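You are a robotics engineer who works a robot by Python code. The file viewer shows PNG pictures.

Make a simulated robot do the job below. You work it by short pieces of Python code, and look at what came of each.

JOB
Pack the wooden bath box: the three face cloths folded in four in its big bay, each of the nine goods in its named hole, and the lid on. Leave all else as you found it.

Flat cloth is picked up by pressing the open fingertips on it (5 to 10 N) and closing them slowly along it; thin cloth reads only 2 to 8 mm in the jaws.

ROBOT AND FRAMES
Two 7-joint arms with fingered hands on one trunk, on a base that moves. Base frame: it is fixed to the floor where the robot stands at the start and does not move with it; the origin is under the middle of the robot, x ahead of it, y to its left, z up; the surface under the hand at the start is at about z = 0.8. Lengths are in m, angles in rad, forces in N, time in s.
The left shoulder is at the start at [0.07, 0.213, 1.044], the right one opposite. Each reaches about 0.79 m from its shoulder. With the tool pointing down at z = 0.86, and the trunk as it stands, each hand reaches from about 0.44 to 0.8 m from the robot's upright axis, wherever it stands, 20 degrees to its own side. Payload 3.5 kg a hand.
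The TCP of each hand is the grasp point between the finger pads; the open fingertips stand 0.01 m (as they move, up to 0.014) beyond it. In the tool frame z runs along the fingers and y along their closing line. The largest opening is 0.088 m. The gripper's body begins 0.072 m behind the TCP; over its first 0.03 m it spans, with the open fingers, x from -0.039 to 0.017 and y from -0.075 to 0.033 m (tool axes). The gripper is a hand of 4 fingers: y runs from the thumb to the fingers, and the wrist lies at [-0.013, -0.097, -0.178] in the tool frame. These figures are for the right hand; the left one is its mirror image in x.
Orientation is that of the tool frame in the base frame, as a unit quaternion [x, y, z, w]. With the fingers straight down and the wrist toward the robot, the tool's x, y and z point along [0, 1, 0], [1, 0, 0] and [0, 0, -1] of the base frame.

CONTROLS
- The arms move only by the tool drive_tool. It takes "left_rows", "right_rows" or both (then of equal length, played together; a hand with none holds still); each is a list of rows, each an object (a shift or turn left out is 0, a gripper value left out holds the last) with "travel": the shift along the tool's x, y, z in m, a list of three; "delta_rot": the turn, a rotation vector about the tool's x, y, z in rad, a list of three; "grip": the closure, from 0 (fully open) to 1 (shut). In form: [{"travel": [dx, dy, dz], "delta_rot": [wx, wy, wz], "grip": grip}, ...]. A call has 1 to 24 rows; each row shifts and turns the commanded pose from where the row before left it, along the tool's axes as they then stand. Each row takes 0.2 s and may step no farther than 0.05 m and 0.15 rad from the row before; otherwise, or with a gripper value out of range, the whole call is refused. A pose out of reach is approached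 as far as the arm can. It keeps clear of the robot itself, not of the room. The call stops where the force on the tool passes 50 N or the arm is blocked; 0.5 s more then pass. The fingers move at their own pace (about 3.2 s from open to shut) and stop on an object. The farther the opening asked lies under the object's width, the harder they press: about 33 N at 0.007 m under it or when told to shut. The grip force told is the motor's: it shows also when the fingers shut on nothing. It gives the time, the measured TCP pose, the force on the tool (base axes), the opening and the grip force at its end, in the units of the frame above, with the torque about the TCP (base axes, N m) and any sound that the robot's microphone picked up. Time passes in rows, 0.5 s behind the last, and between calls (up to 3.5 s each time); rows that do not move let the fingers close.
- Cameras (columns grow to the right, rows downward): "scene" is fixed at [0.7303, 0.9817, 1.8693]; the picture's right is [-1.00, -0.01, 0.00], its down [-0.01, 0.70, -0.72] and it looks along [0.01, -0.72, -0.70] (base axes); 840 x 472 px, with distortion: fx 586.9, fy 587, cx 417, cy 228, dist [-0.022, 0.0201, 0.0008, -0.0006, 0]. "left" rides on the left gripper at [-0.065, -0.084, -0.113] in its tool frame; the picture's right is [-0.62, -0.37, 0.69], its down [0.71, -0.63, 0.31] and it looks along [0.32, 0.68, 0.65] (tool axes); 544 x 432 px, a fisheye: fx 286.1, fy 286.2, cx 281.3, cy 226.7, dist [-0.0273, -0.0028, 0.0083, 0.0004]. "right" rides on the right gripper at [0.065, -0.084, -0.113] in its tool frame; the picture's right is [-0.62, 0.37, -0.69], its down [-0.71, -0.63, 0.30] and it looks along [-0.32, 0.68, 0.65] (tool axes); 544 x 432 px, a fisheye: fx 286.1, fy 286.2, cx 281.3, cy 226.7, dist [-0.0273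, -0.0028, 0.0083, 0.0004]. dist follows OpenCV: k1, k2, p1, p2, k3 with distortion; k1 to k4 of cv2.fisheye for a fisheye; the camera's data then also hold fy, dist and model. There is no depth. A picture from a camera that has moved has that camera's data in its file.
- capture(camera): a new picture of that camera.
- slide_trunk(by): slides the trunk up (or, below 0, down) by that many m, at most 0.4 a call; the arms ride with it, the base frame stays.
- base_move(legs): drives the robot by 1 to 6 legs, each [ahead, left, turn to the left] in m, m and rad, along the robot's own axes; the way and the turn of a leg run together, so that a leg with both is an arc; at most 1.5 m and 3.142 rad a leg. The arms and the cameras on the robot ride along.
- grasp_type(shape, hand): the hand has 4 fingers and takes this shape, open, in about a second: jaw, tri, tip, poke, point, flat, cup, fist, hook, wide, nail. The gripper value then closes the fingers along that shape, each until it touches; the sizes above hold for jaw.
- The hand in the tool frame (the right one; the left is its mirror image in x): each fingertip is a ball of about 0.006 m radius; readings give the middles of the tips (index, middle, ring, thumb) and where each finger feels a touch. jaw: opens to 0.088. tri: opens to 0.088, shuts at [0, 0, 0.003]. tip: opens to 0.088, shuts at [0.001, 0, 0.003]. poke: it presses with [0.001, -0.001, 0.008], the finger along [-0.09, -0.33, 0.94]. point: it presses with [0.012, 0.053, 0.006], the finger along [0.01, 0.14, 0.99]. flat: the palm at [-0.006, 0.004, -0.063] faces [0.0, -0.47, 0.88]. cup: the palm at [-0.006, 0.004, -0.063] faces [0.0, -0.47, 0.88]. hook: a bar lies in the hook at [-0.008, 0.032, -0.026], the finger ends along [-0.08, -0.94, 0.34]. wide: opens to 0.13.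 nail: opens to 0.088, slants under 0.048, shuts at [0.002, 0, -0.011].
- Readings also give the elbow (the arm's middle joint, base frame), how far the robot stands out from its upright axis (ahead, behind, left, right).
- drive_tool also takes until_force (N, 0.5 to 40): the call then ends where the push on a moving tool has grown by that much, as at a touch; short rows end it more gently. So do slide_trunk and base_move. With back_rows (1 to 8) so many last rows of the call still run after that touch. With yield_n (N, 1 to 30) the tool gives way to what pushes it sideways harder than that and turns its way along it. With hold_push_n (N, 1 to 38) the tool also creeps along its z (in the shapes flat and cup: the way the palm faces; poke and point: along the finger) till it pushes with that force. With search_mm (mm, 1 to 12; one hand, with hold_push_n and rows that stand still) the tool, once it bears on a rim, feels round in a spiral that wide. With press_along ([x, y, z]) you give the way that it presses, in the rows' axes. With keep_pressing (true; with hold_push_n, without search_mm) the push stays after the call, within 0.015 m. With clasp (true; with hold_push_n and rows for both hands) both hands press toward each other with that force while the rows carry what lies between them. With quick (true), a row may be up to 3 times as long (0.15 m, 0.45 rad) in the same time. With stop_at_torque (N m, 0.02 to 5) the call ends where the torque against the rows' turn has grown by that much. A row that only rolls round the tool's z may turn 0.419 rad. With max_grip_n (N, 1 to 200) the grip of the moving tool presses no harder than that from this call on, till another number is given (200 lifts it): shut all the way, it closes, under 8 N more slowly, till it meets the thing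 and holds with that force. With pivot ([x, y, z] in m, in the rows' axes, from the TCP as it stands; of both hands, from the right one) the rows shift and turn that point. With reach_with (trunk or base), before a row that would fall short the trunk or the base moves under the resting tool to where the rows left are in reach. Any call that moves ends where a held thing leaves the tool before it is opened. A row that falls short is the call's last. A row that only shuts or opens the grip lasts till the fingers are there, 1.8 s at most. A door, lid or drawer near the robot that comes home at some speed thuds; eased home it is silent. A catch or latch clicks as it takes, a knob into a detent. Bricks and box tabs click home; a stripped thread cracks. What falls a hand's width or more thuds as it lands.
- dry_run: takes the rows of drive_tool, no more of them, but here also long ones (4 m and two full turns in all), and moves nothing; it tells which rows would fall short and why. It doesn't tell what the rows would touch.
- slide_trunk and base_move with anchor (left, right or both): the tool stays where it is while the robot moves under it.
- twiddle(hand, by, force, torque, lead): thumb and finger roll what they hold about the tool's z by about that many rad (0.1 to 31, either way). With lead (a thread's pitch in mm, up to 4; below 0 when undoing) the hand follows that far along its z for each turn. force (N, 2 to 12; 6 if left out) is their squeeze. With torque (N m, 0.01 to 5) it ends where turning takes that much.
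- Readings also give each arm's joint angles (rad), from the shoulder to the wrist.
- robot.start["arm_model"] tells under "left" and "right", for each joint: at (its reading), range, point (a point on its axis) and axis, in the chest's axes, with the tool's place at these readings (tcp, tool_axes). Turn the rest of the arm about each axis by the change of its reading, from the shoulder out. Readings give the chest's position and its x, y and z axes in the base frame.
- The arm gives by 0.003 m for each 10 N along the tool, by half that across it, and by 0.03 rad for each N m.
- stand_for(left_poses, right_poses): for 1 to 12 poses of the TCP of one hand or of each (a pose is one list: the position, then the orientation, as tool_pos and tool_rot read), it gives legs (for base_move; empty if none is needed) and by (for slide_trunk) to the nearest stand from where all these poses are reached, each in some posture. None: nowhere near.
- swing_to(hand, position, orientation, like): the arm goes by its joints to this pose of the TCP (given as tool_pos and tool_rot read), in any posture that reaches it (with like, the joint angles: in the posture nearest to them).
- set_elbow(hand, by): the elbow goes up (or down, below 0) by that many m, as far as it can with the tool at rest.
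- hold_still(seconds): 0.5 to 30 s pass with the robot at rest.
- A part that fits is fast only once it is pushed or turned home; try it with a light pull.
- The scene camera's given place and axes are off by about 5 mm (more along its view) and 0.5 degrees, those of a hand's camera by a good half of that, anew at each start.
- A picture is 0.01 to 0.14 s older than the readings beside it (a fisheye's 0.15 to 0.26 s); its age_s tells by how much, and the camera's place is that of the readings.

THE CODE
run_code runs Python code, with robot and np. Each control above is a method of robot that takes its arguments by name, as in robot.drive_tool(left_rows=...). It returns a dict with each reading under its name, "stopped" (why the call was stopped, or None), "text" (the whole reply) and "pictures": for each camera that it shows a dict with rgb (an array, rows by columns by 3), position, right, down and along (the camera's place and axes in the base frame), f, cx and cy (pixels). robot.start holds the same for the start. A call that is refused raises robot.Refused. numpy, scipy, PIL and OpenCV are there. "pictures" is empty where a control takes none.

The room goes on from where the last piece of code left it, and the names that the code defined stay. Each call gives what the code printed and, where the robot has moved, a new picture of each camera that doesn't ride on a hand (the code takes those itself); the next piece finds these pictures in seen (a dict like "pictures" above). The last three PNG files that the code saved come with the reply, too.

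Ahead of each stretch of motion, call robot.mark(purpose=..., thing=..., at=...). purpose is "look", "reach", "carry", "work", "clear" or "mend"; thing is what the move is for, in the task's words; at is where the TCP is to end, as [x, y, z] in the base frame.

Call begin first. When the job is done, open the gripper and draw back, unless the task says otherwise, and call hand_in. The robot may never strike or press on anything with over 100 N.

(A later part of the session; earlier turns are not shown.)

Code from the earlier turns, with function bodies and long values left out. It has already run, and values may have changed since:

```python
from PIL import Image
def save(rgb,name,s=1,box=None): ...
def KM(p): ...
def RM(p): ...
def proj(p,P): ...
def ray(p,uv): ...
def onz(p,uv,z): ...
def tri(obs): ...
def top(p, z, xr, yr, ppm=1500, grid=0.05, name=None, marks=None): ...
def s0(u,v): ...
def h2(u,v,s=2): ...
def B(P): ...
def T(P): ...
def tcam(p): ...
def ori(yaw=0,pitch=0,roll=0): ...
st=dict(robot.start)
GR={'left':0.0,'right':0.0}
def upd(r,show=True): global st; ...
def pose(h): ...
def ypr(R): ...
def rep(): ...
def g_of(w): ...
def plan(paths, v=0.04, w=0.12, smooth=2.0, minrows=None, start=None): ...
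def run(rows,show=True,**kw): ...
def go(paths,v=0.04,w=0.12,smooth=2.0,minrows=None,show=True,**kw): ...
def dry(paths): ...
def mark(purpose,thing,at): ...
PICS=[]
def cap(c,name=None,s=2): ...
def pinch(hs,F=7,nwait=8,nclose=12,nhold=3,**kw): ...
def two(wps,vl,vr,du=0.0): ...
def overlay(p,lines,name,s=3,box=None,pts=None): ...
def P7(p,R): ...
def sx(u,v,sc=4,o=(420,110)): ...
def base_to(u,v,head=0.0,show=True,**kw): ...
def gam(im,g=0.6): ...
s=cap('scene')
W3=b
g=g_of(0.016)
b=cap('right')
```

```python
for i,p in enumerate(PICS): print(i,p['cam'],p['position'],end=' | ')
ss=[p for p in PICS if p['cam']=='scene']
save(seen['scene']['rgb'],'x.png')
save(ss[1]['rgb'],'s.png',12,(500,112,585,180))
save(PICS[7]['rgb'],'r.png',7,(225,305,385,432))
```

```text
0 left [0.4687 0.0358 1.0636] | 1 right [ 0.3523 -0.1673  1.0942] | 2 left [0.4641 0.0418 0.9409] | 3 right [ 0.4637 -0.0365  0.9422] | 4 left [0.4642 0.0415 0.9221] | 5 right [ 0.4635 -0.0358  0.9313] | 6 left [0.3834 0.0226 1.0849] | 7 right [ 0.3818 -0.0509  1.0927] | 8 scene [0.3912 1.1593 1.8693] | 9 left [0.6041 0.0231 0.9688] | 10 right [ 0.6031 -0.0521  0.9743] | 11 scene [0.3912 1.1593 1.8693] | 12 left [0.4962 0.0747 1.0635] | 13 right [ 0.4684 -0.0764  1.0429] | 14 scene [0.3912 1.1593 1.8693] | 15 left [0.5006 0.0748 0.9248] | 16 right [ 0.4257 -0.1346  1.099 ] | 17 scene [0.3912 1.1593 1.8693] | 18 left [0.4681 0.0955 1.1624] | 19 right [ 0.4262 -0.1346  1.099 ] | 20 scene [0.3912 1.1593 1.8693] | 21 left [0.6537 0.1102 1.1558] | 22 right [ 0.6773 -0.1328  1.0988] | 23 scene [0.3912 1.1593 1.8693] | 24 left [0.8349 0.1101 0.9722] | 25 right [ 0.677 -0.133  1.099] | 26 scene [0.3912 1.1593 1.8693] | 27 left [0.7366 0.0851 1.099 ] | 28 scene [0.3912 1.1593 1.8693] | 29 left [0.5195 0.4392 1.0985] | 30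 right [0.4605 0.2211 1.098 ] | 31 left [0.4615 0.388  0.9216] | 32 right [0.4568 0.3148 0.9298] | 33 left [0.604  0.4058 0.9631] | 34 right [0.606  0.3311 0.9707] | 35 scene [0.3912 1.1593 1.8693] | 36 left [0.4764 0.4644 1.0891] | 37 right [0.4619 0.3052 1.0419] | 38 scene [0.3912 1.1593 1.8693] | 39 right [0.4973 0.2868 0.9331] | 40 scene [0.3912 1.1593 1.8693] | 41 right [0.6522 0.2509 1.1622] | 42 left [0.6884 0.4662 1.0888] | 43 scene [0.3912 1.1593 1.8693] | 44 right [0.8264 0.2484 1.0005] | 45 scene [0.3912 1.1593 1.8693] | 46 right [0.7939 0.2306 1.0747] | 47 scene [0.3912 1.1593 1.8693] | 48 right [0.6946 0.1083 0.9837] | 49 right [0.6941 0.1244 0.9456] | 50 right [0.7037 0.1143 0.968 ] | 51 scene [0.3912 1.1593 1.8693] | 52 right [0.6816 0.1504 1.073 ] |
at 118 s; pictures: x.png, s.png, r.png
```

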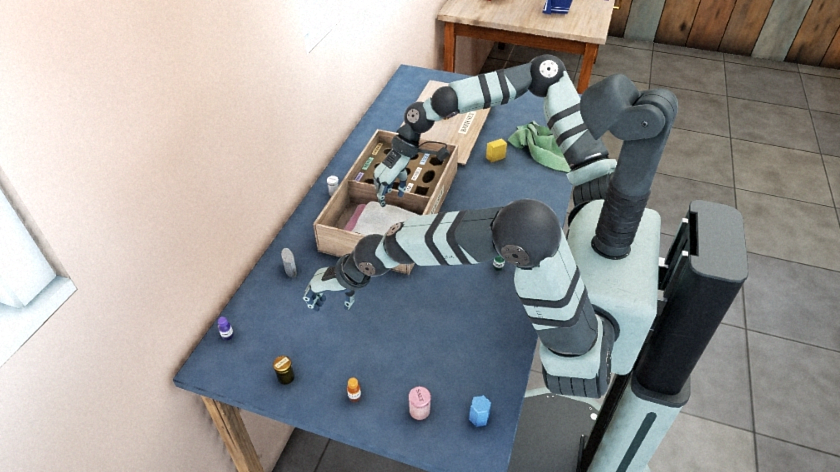

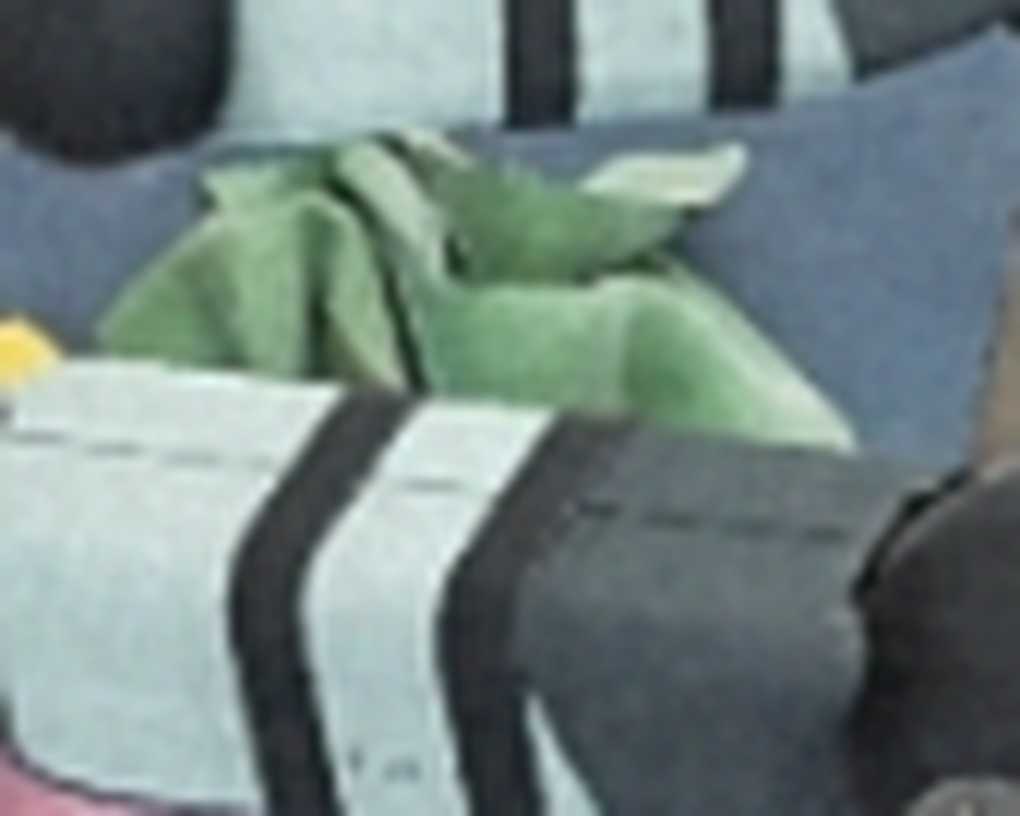

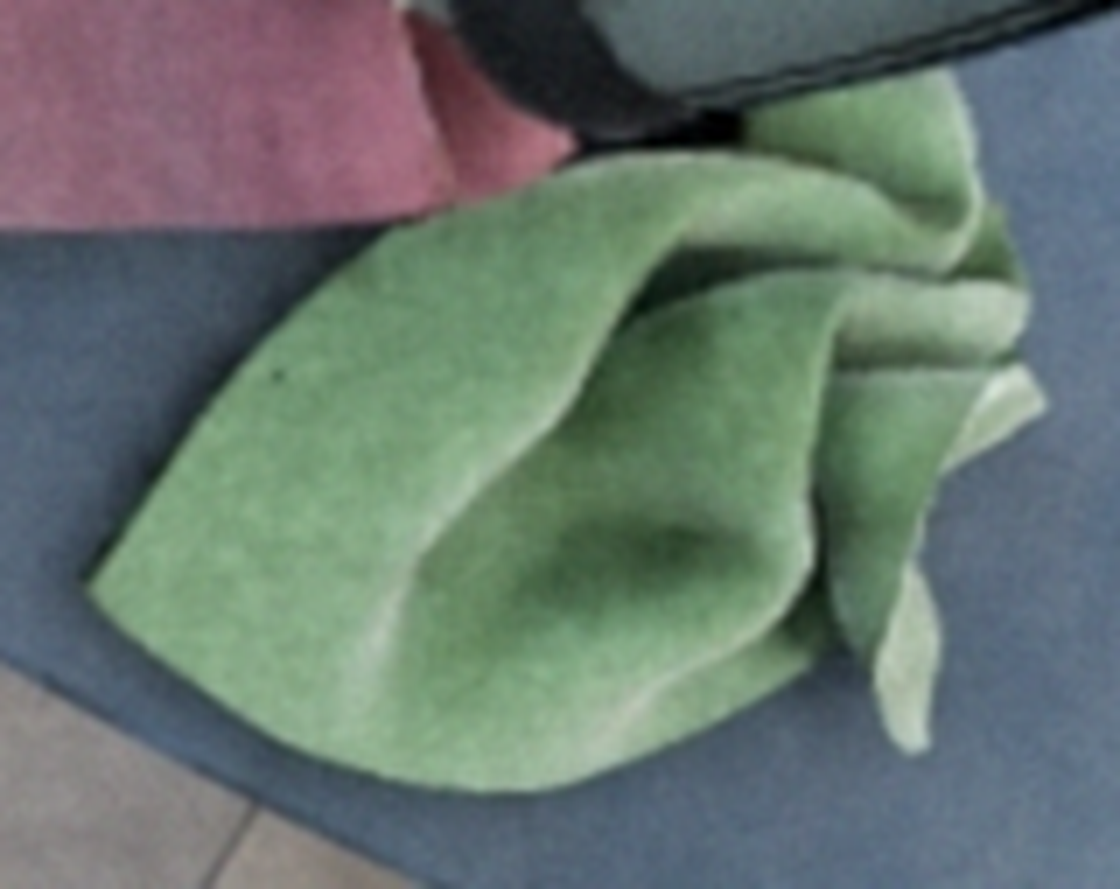

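```python
mark('reach','green face cloth',[0.545,-0.50,0.96])
base_to(0.0,-0.335)
a=cap('left','l.png'); b=cap('right','r.png'); s=cap('scene'); save(s['rgb'],'s.png',10,(490,105,595,185))
```

```text
t=122.4 stopped=None base(uv)=[ 0.002  -0.3287] head=1.2 chestz=1.046
  left [ 0.527  -0.1485  0.9749] [ 1.2 -0.1  0.1] F [-0.   0.1  0.1] open 0.0389 gf 0.0
  right [ 0.539  -0.49    0.9594] [60.7 -0.2 -0.1] F [-0.3  0.1 -0.3] open 0.0389 gf 0.1
at 122 s; pictures: scene, l.png, r.png, s.png
```

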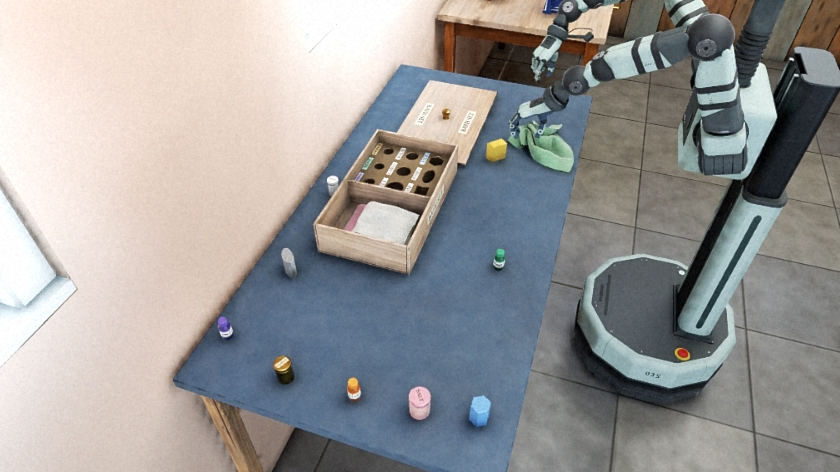

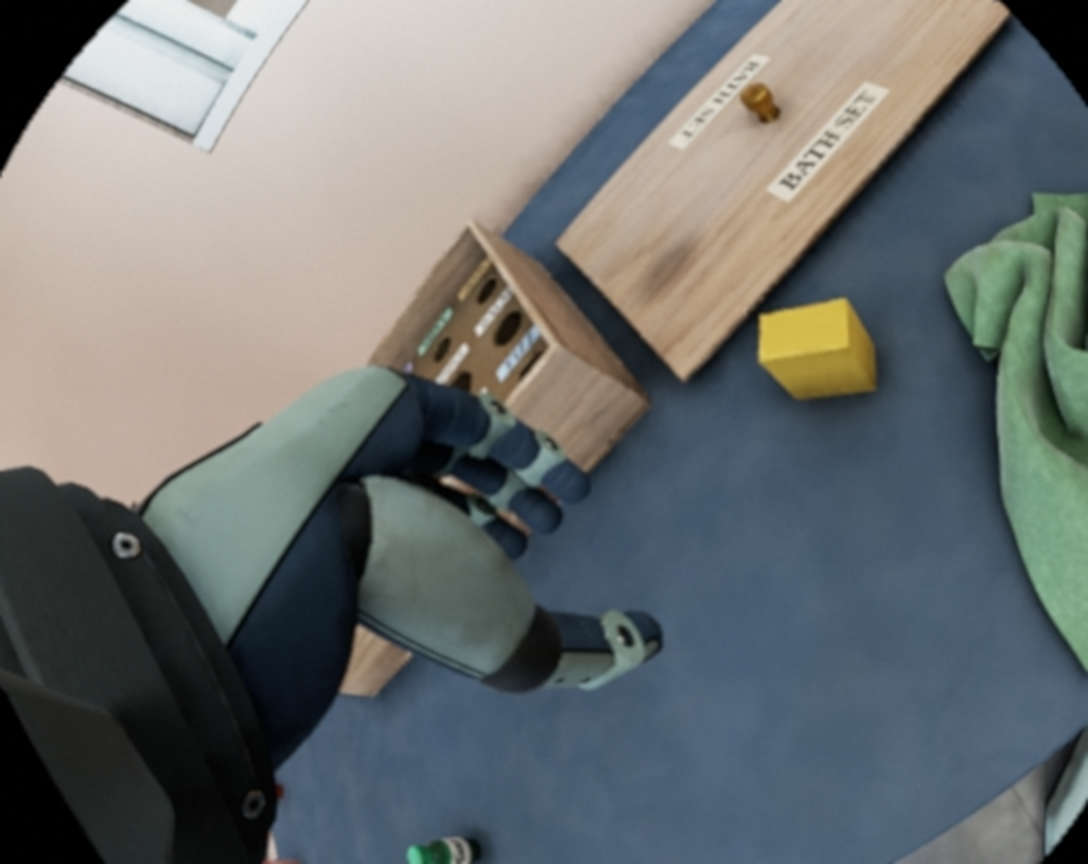

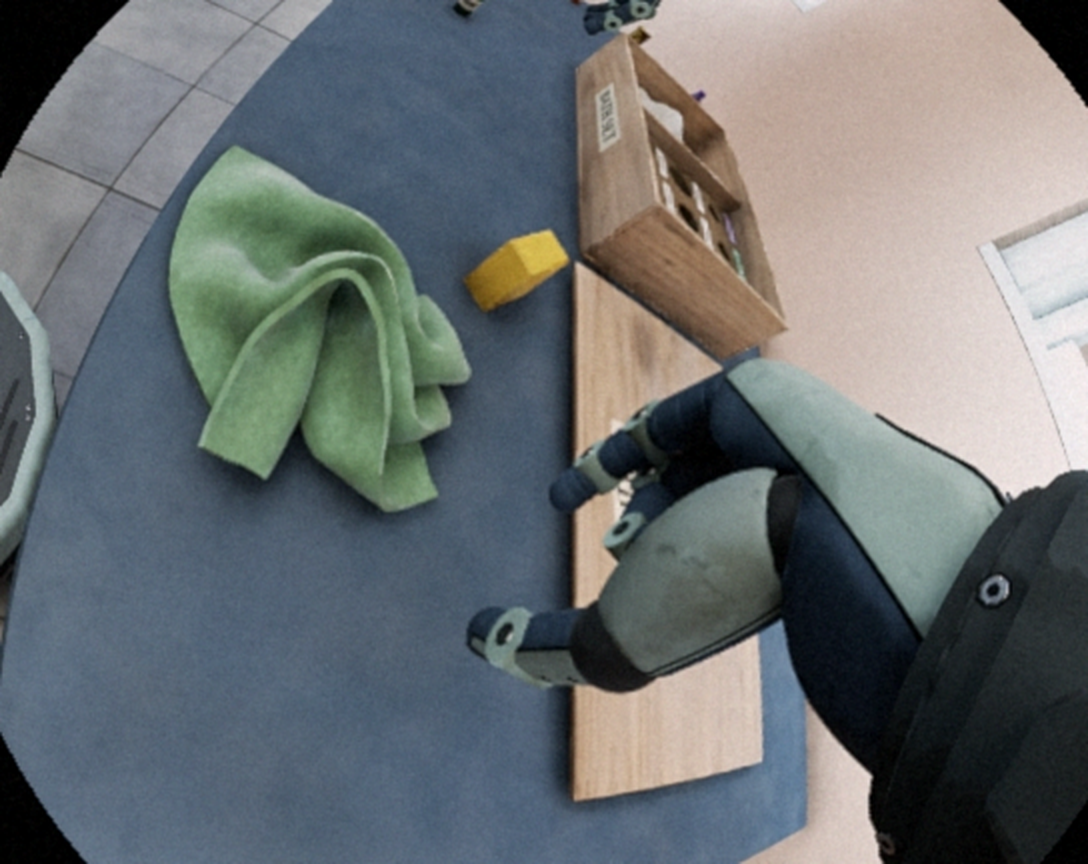

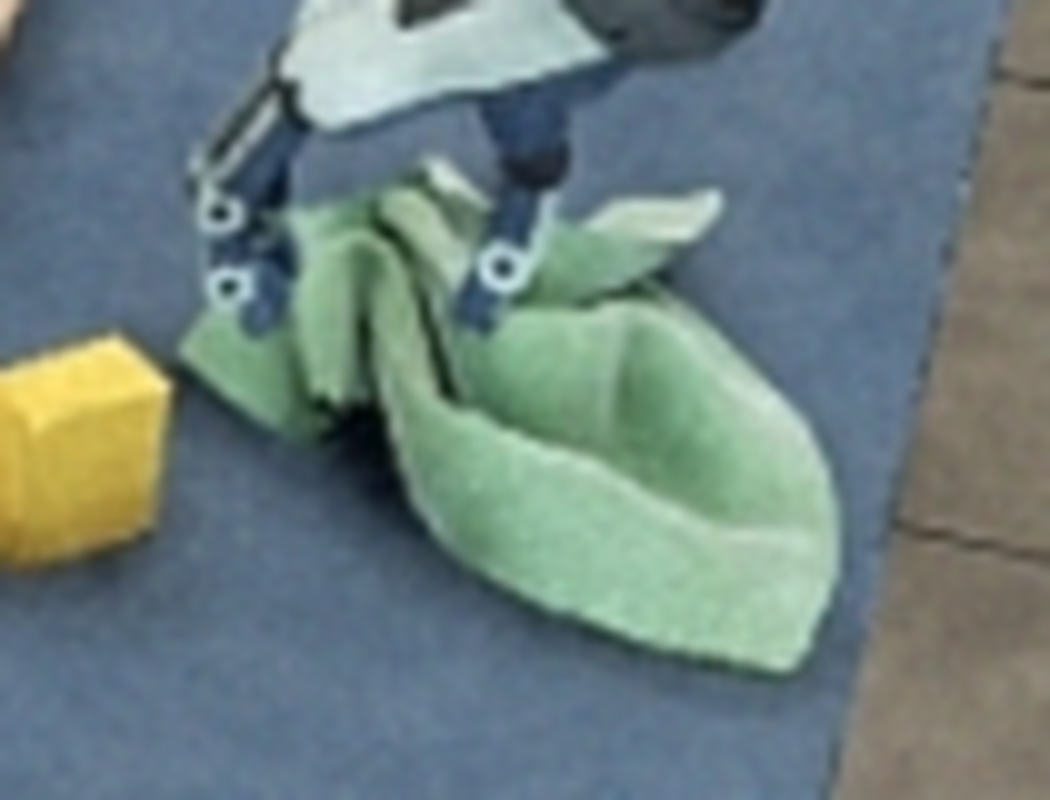

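```python
G_R=b; G_L=a; G_S=s
save(b['rgb'],'r.png',6,(70,60,250,270))
top(b,0.815,(0.36,0.68),(-0.53,-0.2),3000,name='t.png',grid=0.02)
save(PICS[0+1]['rgb'],'r2.png',6,(300,180,470,380))
```

```text
at 122 s; pictures: r.png, t.png, r2.png
```

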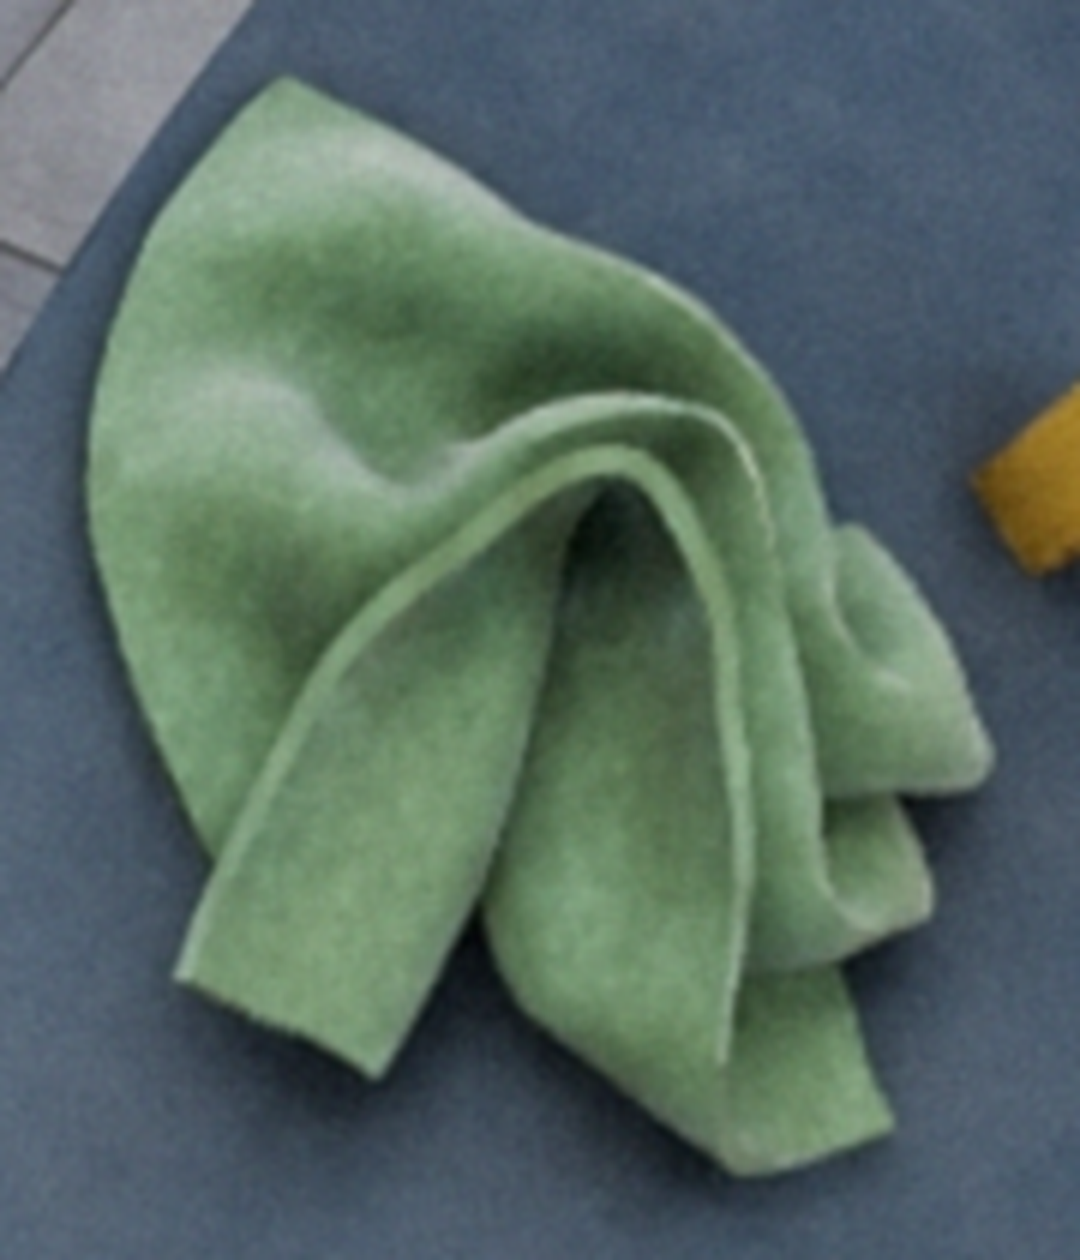

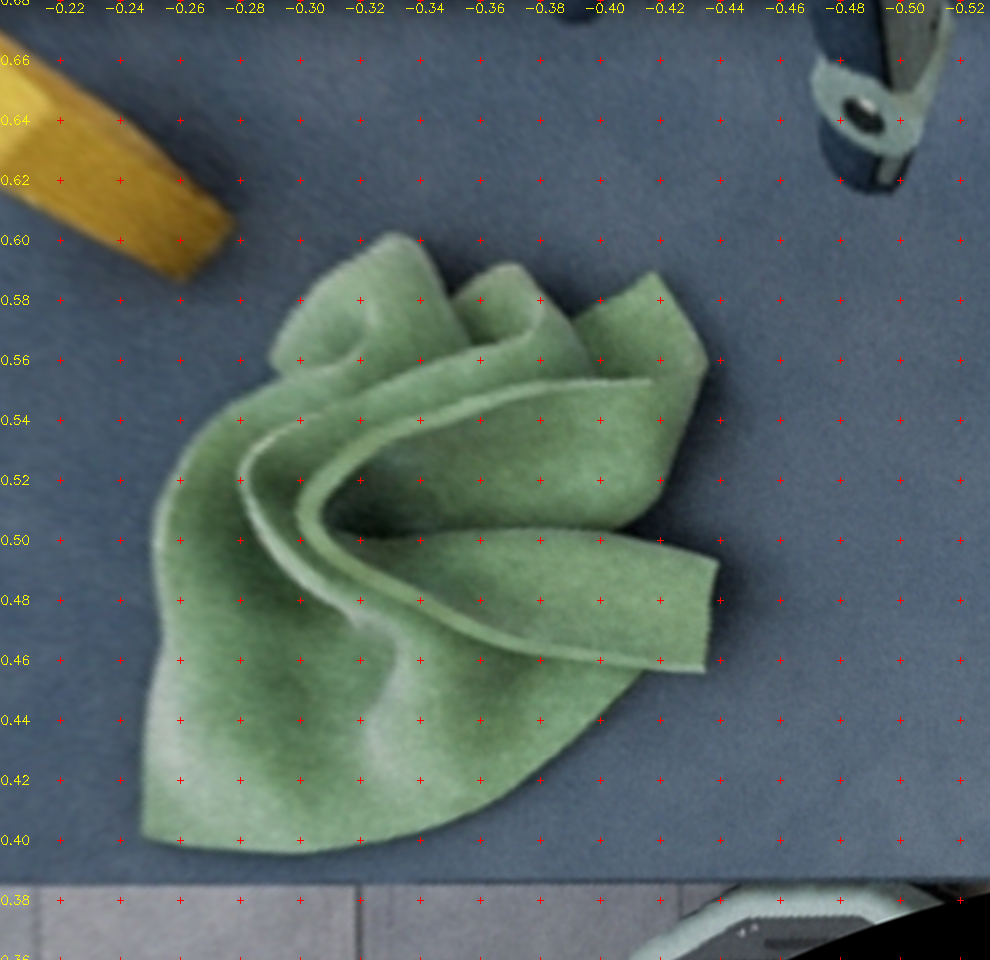

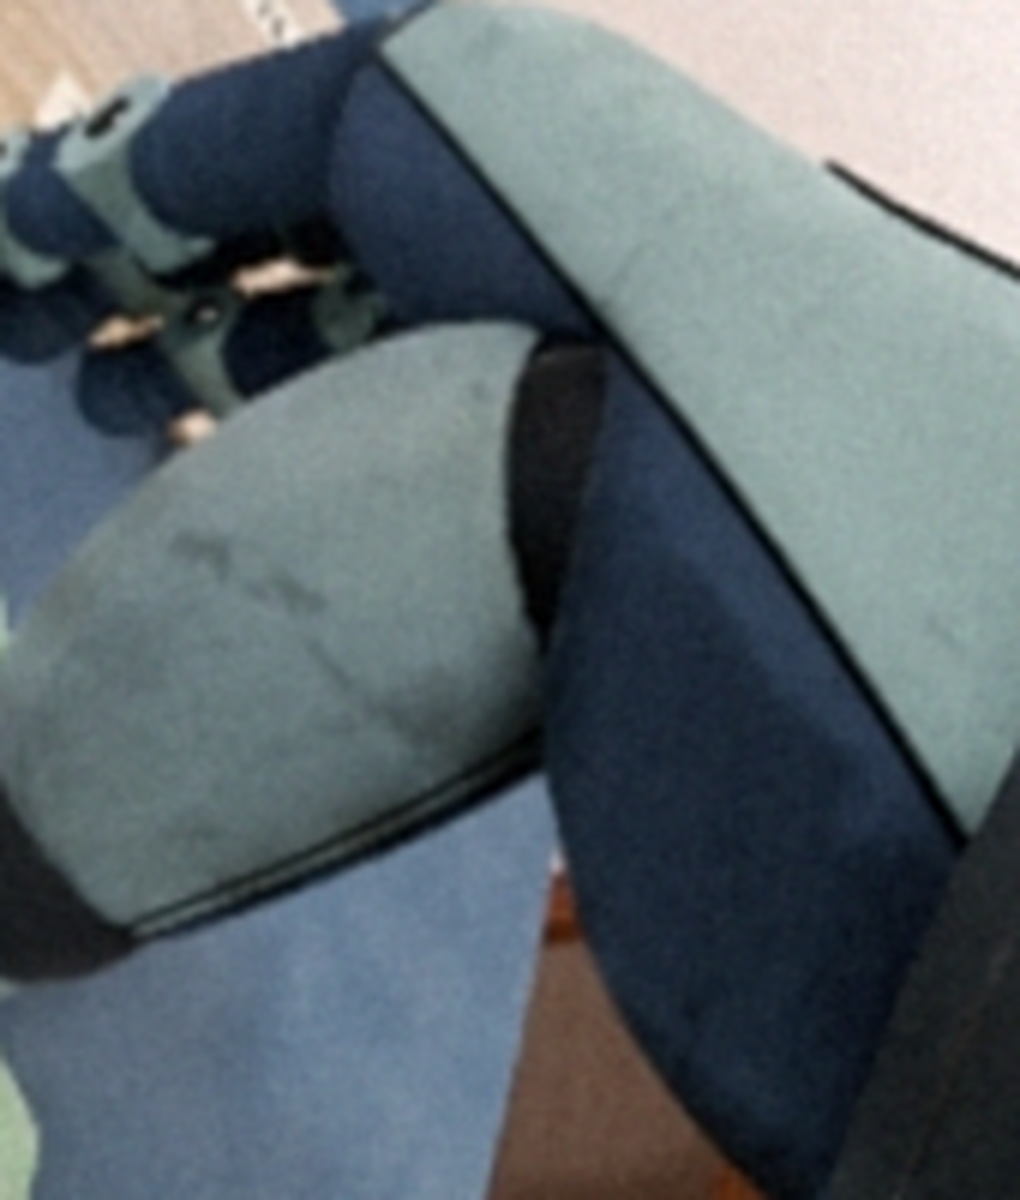

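```python
gr=lambda u,v:(G_R,sx(u,v,6,(70,60))); gs=lambda u,v:(G_S,sx(u,v,10,(490,105))); g7=lambda u,v:(PICS[7],sx(u,v,7,(225,305))); gl=lambda u,v:(G_L,h2(u,v))
pts={'A':[gr(286,75),gs(797,670),g7(88,588)],'P1':[gr(178,975),gs(720,192),g7(918,752)],'D':[gr(378,1078),g7(912,565)],'D2':[gr(378,1078),gs(632,195)],
'C1':[gr(740,1175),gs(428,157),g7(1047,403)],'C2':[gr(893,1130),gl(1032,194),gs(275,212)],'B':[gr(855,525),gl(988,358)],'B2':[gr(990,770),gl(945,277),gs(180,350)]}
for k,o in pts.items(): print(k,*tri(o))
save(G_L['rgb'],'l.png',6,(440,70,544,350))
im=overlay(G_S,[],'s.png',12,(530,112,580,150))
```

```text
A [ 0.4016 -0.2423  0.8097] [0.000807229310625457, 0.0022718477257051843, 0.0022177308300183516]
P1 [ 0.4564 -0.4418  0.8352] [0.0010990356493327483, 0.003696122986223567, 0.0032927431699278746]
D [ 0.4961 -0.4391  0.8167] [0.003403473604672431, 0.003403473604672498]
D2 [ 0.488  -0.4426  0.8247] [0.0030362144814253976, 0.003036214481425514]
C1 [ 0.5499 -0.4419  0.8299] [0.002732549525008208, 0.0044235259444987745, 0.004031483627526504]
C2 [ 0.5914 -0.4155  0.8091] [0.0015014899382839676, 0.003302873893045593, 0.002131284895920053]
B [ 0.5491 -0.3019  0.8261] [0.0050837344450068555, 0.005083734445006941]
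B2 [ 0.6029 -0.3311  0.8109] [0.0014505831084730553, 0.003189620424233533, 0.0018233304277612303]
at 122 s; pictures: l.png, s.png
```

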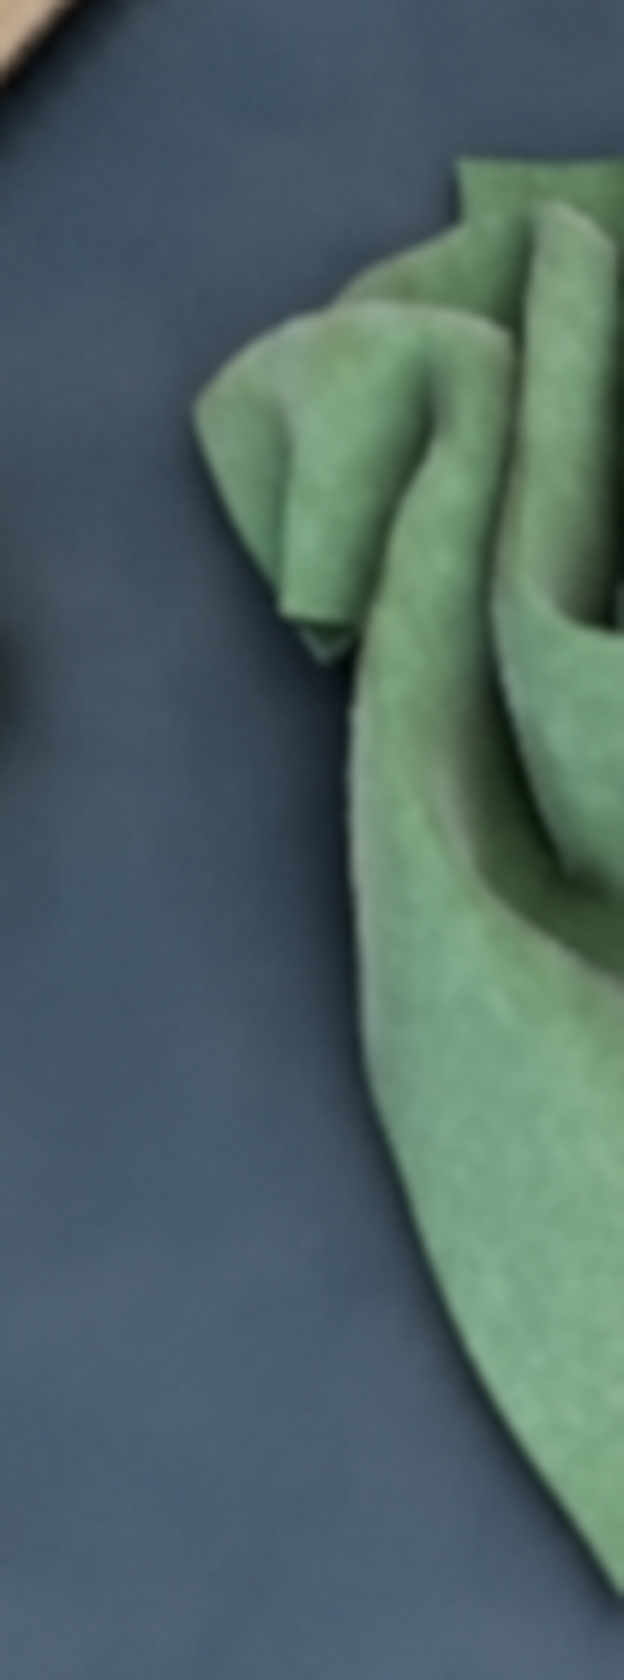

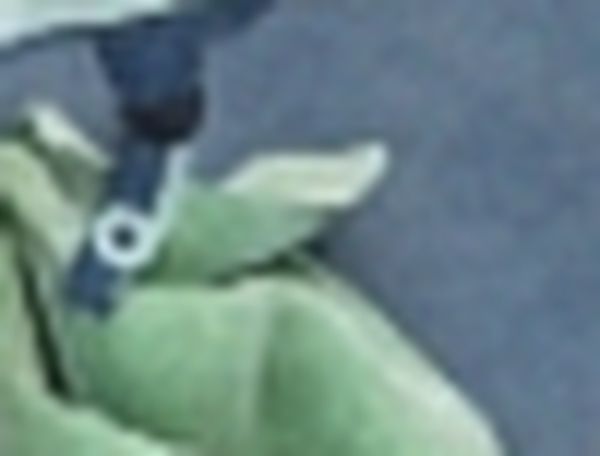

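```python
PL=[([0.43,-0.265,0.86],ori(-33)),([0.428,-0.267,0.81],ori(-33)),([0.50,-0.30,1.0],ori(-33,10)),([0.66,-0.335,1.08],ori(-33,30)),([0.55,-0.335,0.92],ori(-33,25)),([0.43,-0.335,0.825],ori(-33,15))]
PR=[([0.462,-0.426,0.86],ori(-10,25)),([0.468,-0.426,0.825],ori(-10,25)),([0.50,-0.52,1.0],ori(-40,15)),([0.66,-0.565,1.08],ori(-50,25)),([0.55,-0.565,0.92],ori(-55,20)),([0.43,-0.565,0.825],ori(-55,10))]
dry({'left':PL,'right':PR})
mark('reach','green face cloth',[0.428,-0.267,0.81])
r=upd(robot.grasp_type(shape='tip',hand='left'),False); GR['left']=0.0
go({'left':[([0.44,-0.25,0.91],ori(-28),g_of(0.027)),([0.43,-0.265,0.855],ori(-33),g_of(0.027))],
    'right':[([0.46,-0.435,0.92],ori(-5,20),g_of(0.04)),([0.456,-0.426,0.868],ori(-10,25),g_of(0.04))]},v=[0.04,0.025],w=0.13)
a=cap('left','l.png'); b=cap('right','r.png')
```

```text
every row is in reach
left fingertips at the last pose, as now bent (base frame): [[0.317, -0.475, 0.829], [0.328, -0.466, 0.829], [0.339, -0.456, 0.831], [0.289, -0.432, 0.815]]
right fingertips at the last pose, as now bent (base frame): [[0.242, -0.695, 0.826], [0.224, -0.663, 0.864], [0.21, -0.663, 0.87], [0.227, -0.646, 0.818]]
rows 14
t=127.2 stopped=None base(uv)=[ 0.0019 -0.3286] head=1.2 chestz=1.046
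  left [ 0.4297 -0.2638  0.855 ] [-33.   -0.2   0.1] F [-0.2  0.3  0. ] open 0.0289 gf 0.1
  right [ 0.4565 -0.426   0.8679] [-9.7 25.2 -0. ] F [-0.2 -0.2 -0.3] open 0.0389 gf 0.0
  | left joints allow a turn about the tool's z of: [2.967, -0.524] | right joints allow a turn about the tool's z of: [0.0, -0.349]
at 127 s; pictures: scene, l.png, r.png
```

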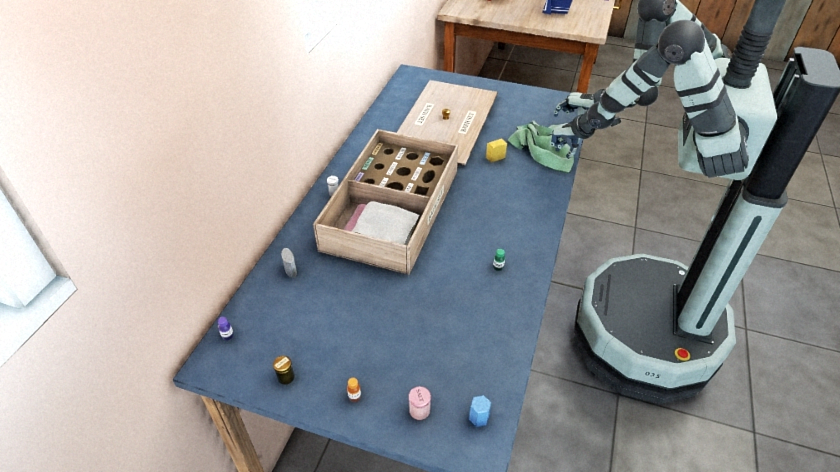

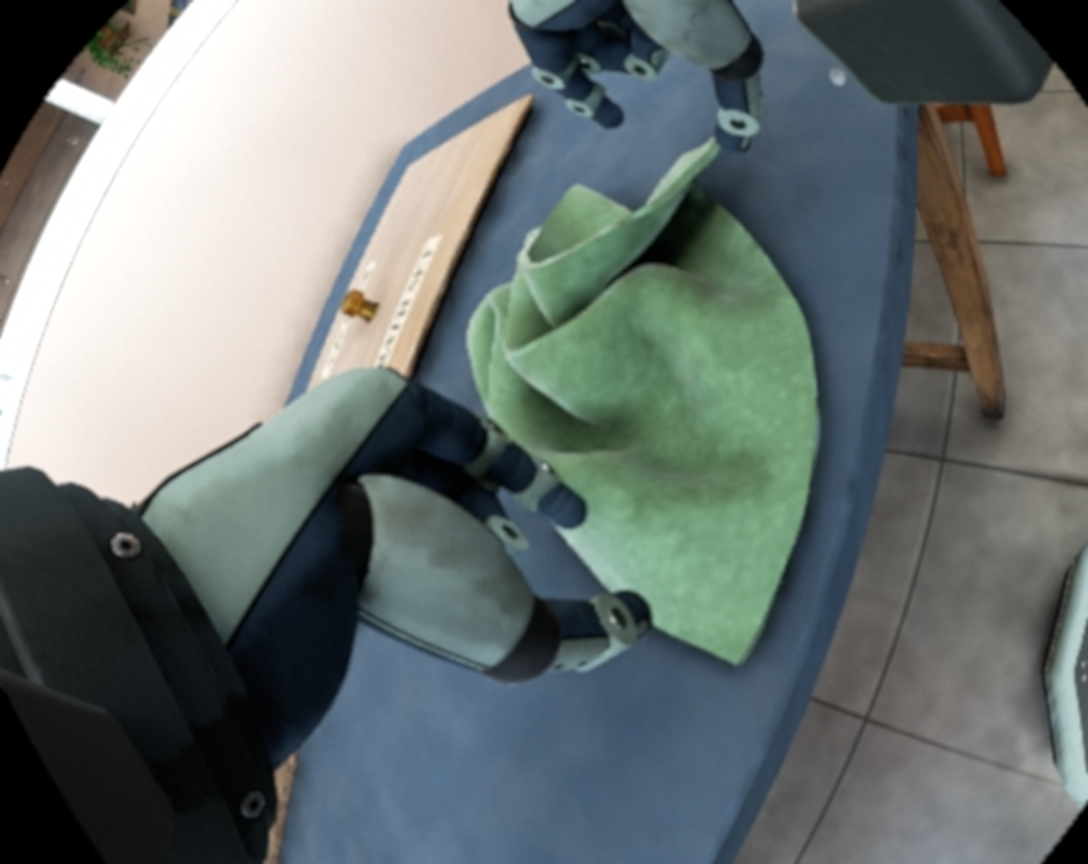

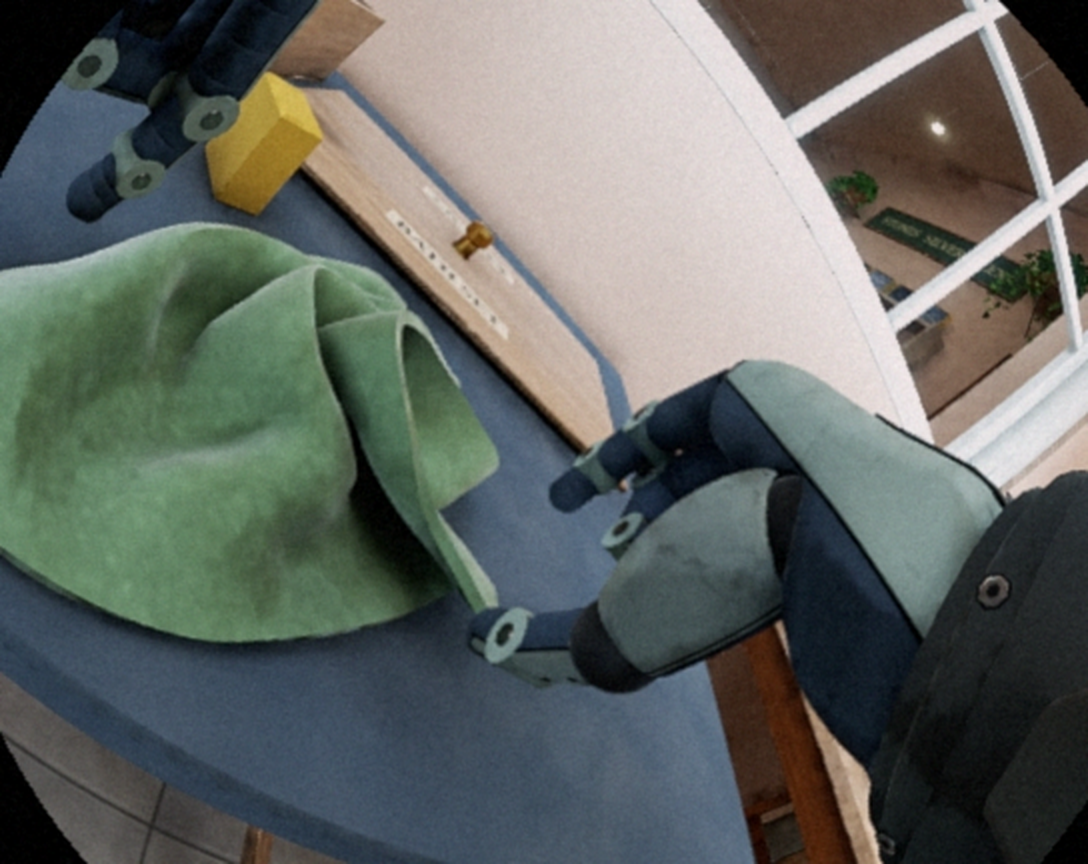

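```python
print('P1',tri([gr(178,975),(a,h2(716,139))]))
print('A',tri([gr(286,75),(a,h2(739,664))]),onz(a,h2(739,664),0.802))
print(st['right_joint angles'],T(st['right_elbow']),st['left_joint angles'],T(st['left_elbow']))
# hem points: epipolar check between G_R hem and current right view
ls=[]
for uv in [(178,975),(230,865),(290,740)]:
    q=gr(*uv)[1]; ls.append(([onz(G_R,q,z) for z in [0.82,0.86]],(255,0,0)))
    print([onz(G_R,q,z) for z in [0.83,0.84,0.85]])
overlay(b,ls,'r.png',5,(170,200,330,360),pts=[onz(G_R,gr(*uv)[1],z) for uv in [(178,975),(230,865),(290,740)] for z in [0.83,0.84,0.85]])
dry({'right':[([0.468,-0.426,0.825],ori(-10,25)),([0.468,-0.44,0.87],ori(-20,10)),([0.50,-0.50,1.0],ori(-45,5))]})
```

```text
P1 (array([ 0.4558, -0.439 ,  0.8279]), [7.085047196115154e-05, 7.085047196113475e-05])
A (array([ 0.4   , -0.2445,  0.8108]), [0.0019796047893005206, 0.001979604789300525]) [ 0.4022 -0.2441  0.802 ]
[2.405, -0.274, 0.756, 2.421, 1.312, 0.56, 1.237] [ 0.276  -0.4381  1.238 ] [2.642, 0.0, 0.333, 2.278, -0.047, 0.225, -0.346] [ 0.2329 -0.1211  1.2921]
[array([ 0.4557, -0.4398,  0.83  ]), array([ 0.455 , -0.4435,  0.84  ]), array([ 0.4544, -0.4472,  0.85  ])]
[array([ 0.4585, -0.4206,  0.83  ]), array([ 0.4578, -0.4251,  0.84  ]), array([ 0.4571, -0.4296,  0.85  ])]
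[array([ 0.4614, -0.3972,  0.83  ]), array([ 0.4606, -0.4027,  0.84  ]), array([ 0.4597, -0.4082,  0.85  ])]
every row is in reach
right fingertips at the last pose, as now bent (base frame): [[0.332, -0.653, 0.999], [0.311, -0.627, 1.039], [0.297, -0.63, 1.046], [0.309, -0.607, 0.995]]
at 127 s; pictures: scene, r.png
```

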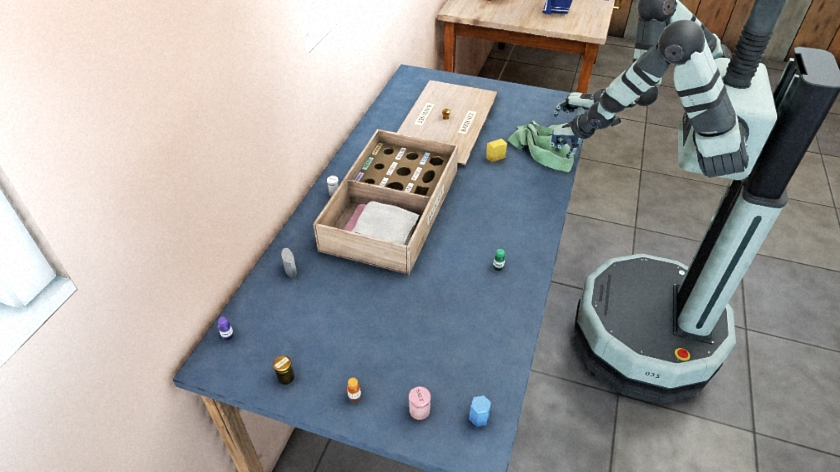

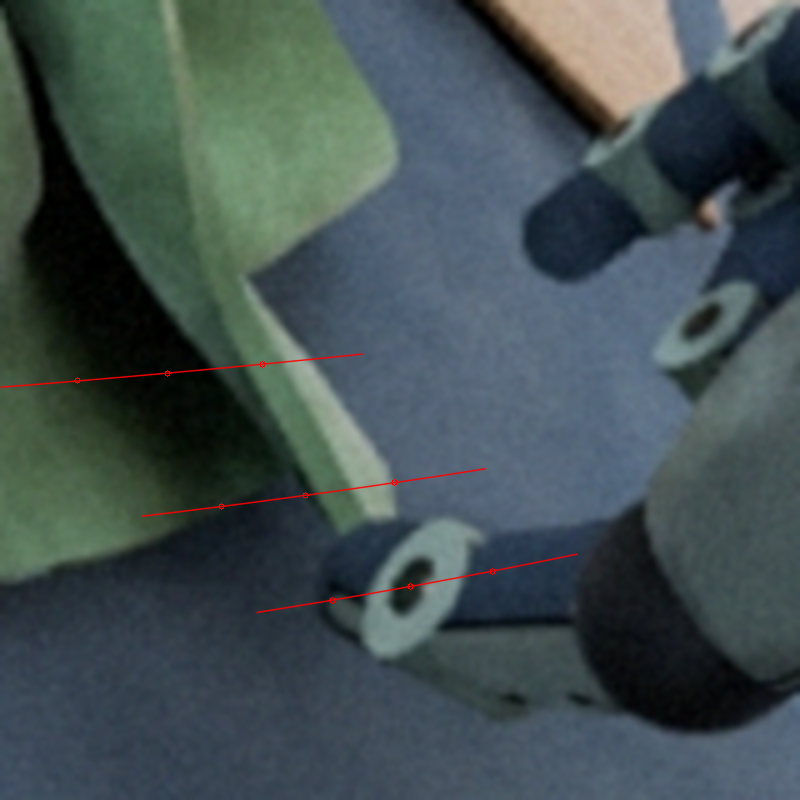

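```python
mark('reach','green face cloth',[0.467,-0.424,0.828])
go({'left':[([0.428,-0.265,0.822],ori(-33)),(None,None)],
    'right':[([0.467,-0.424,0.828],ori(-10,25)),(None,None,1.0)]},v=0.015,minrows=[1,9],smooth=1)
r=pinch(['left'],F=6,nwait=5,nclose=8,nhold=2)
print(st['left_fingertips'],st['right_fingertips'])
a=cap('left','l.png'); b=cap('right','r.png')
```

```text
rows 13
t=130.9 stopped=None base(uv)=[ 0.0019 -0.3286] head=1.2 chestz=1.046
  left [ 0.4288 -0.265   0.8219] [-33.   -0.3  -0. ] F [-0.1  0.2  0.2] open 0.0289 gf 0.0
  right [ 0.4667 -0.4244  0.8272] [-10.2  24.9   0. ] F [-0.3 -0.2 -0.1] open 0.0044 gf 33.1
  | left_mean force: [-0.03, 0.21, 0.2] | right_mean force: [-0.3, 0.01, 0.01] | left joints allow a turn about the tool's z of: [2.793, -0.349] | right joints allow a turn about the tool's z of: [0.0, -0.349]
rows 15
t=135.2 stopped=None base(uv)=[ 0.0019 -0.3286] head=1.2 chestz=1.046
  left [ 0.428  -0.2656  0.8086] [-33.1   0.1  -0. ] F [-1.3  1.1  6.6] open 0.0078 gf 32.9
  right [ 0.4663 -0.4242  0.8274] [-10.1  24.9   0. ] F [-0.2 -0.1  0. ] open 0.0037 gf 33.5
  | left_mean force: [-0.31, 0.3, 4.14] | right_mean force: [-0.27, 0.08, -0.01] | left joints allow a turn about the tool's z of: [2.793, -0.349]
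[[-0.0009, 0.0073, 0.0013], [0.0065, -0.002, -0.0489], [0.0209, -0.0036, -0.0552], [-0.0009, -0.0065, 0.0004]] [[0.0019, 0.0049, 0.0017], [-0.0067, -0.0015, -0.0494], [-0.0206, -0.0043, -0.0557], [0.0012, -0.0044, 0.0007]]
at 135 s; pictures: scene, l.png, r.png
```

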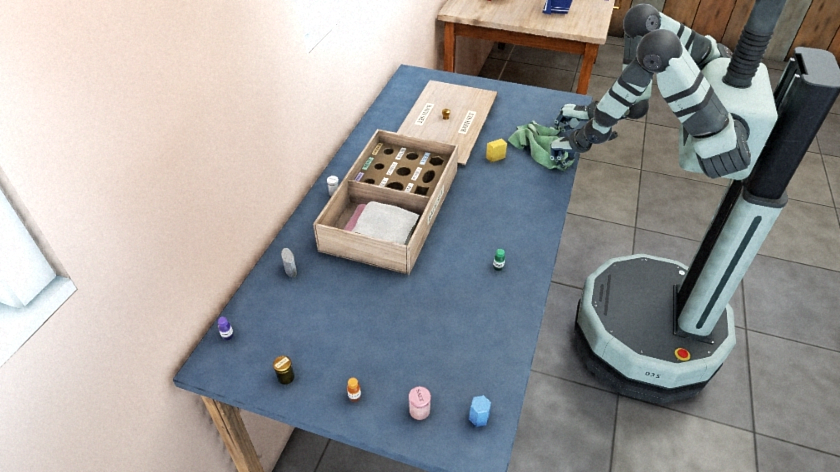

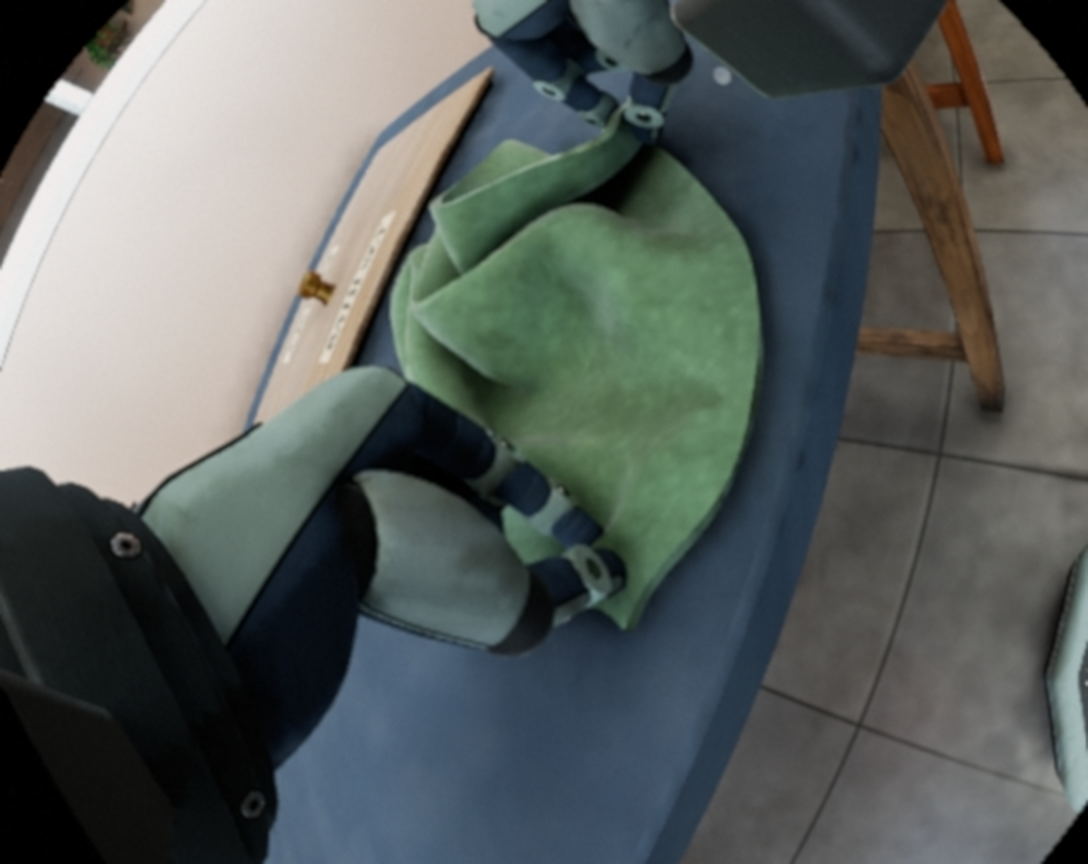

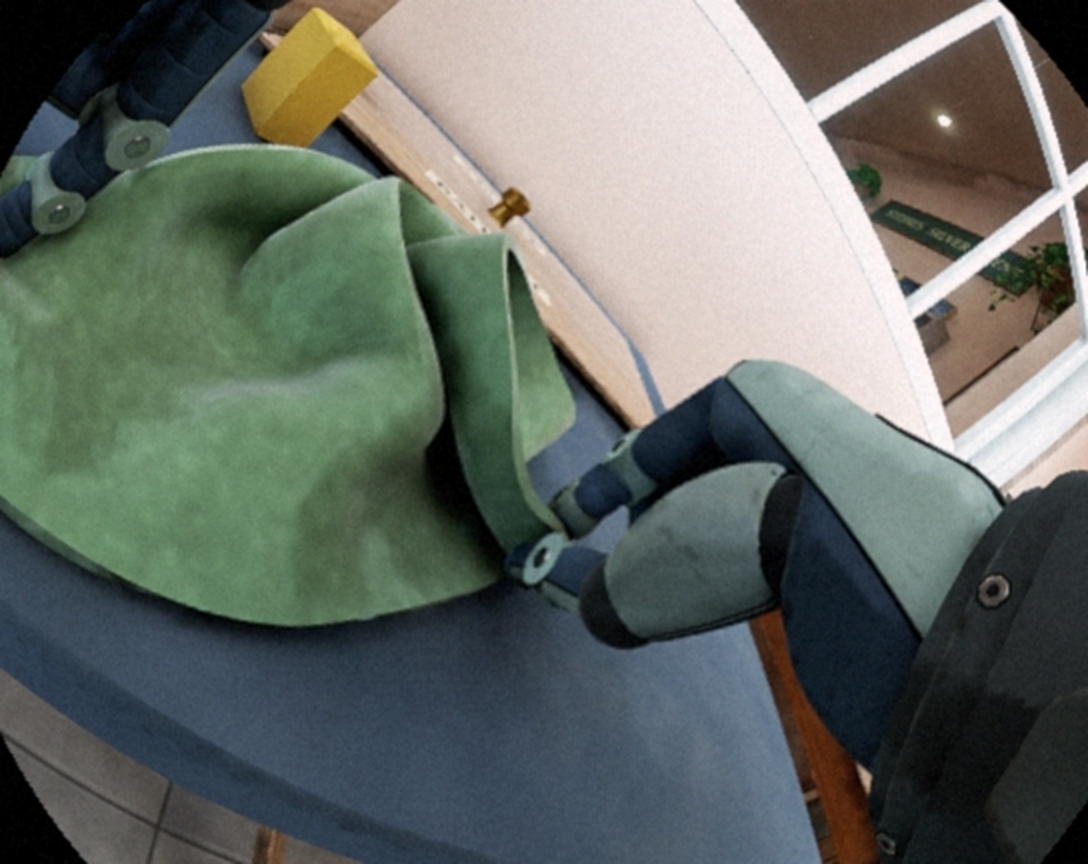

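```python
mark('work','green face cloth',[0.55,-0.34,1.10])
go({'left':[([0.44,-0.275,0.87],ori(-33)),([0.49,-0.32,0.98],ori(-33,5)),([0.56,-0.34,1.10],ori(-33,15))],
    'right':[([0.465,-0.46,0.88],ori(-20,12)),([0.49,-0.53,0.985],ori(-45,5)),([0.56,-0.555,1.105],ori(-55,10))]},v=0.025,w=0.1)
print(st['left_fingertips'],st['right_fingertips'])
a=cap('left','l.png'); b=cap('right','r.png'); s=cap('scene'); save(s['rgb'],'s.png',5,(460,0,640,190))
```

```text
rows 16
t=139.3 stopped=None base(uv)=[ 0.0019 -0.3286] head=1.2 chestz=1.046
  left [ 0.5604 -0.3391  1.0984] [-32.7  14.9   0.2] F [-0.3  0.  -0.3] open 0.0074 gf 32.7
  right [ 0.5602 -0.555   1.105 ] [-54.9   9.7  -0.3] F [-0.3  0.2 -0.3] open 0.003 gf 33.2
  | left joints allow a turn about the tool's z of: [1.396, -0.524] | right joints allow a turn about the tool's z of: [0.349, -2.618]
[[-0.0009, 0.0073, 0.0013], [0.0067, -0.0018, -0.0496], [0.0209, -0.0036, -0.0552], [-0.0009, -0.0065, 0.0004]] [[0.0019, 0.0049, 0.0017], [-0.0067, -0.0015, -0.0494], [-0.0206, -0.0043, -0.0557], [0.0015, -0.0023, -0.0002]]
at 141 s; pictures: scene, l.png, r.png, s.png
```

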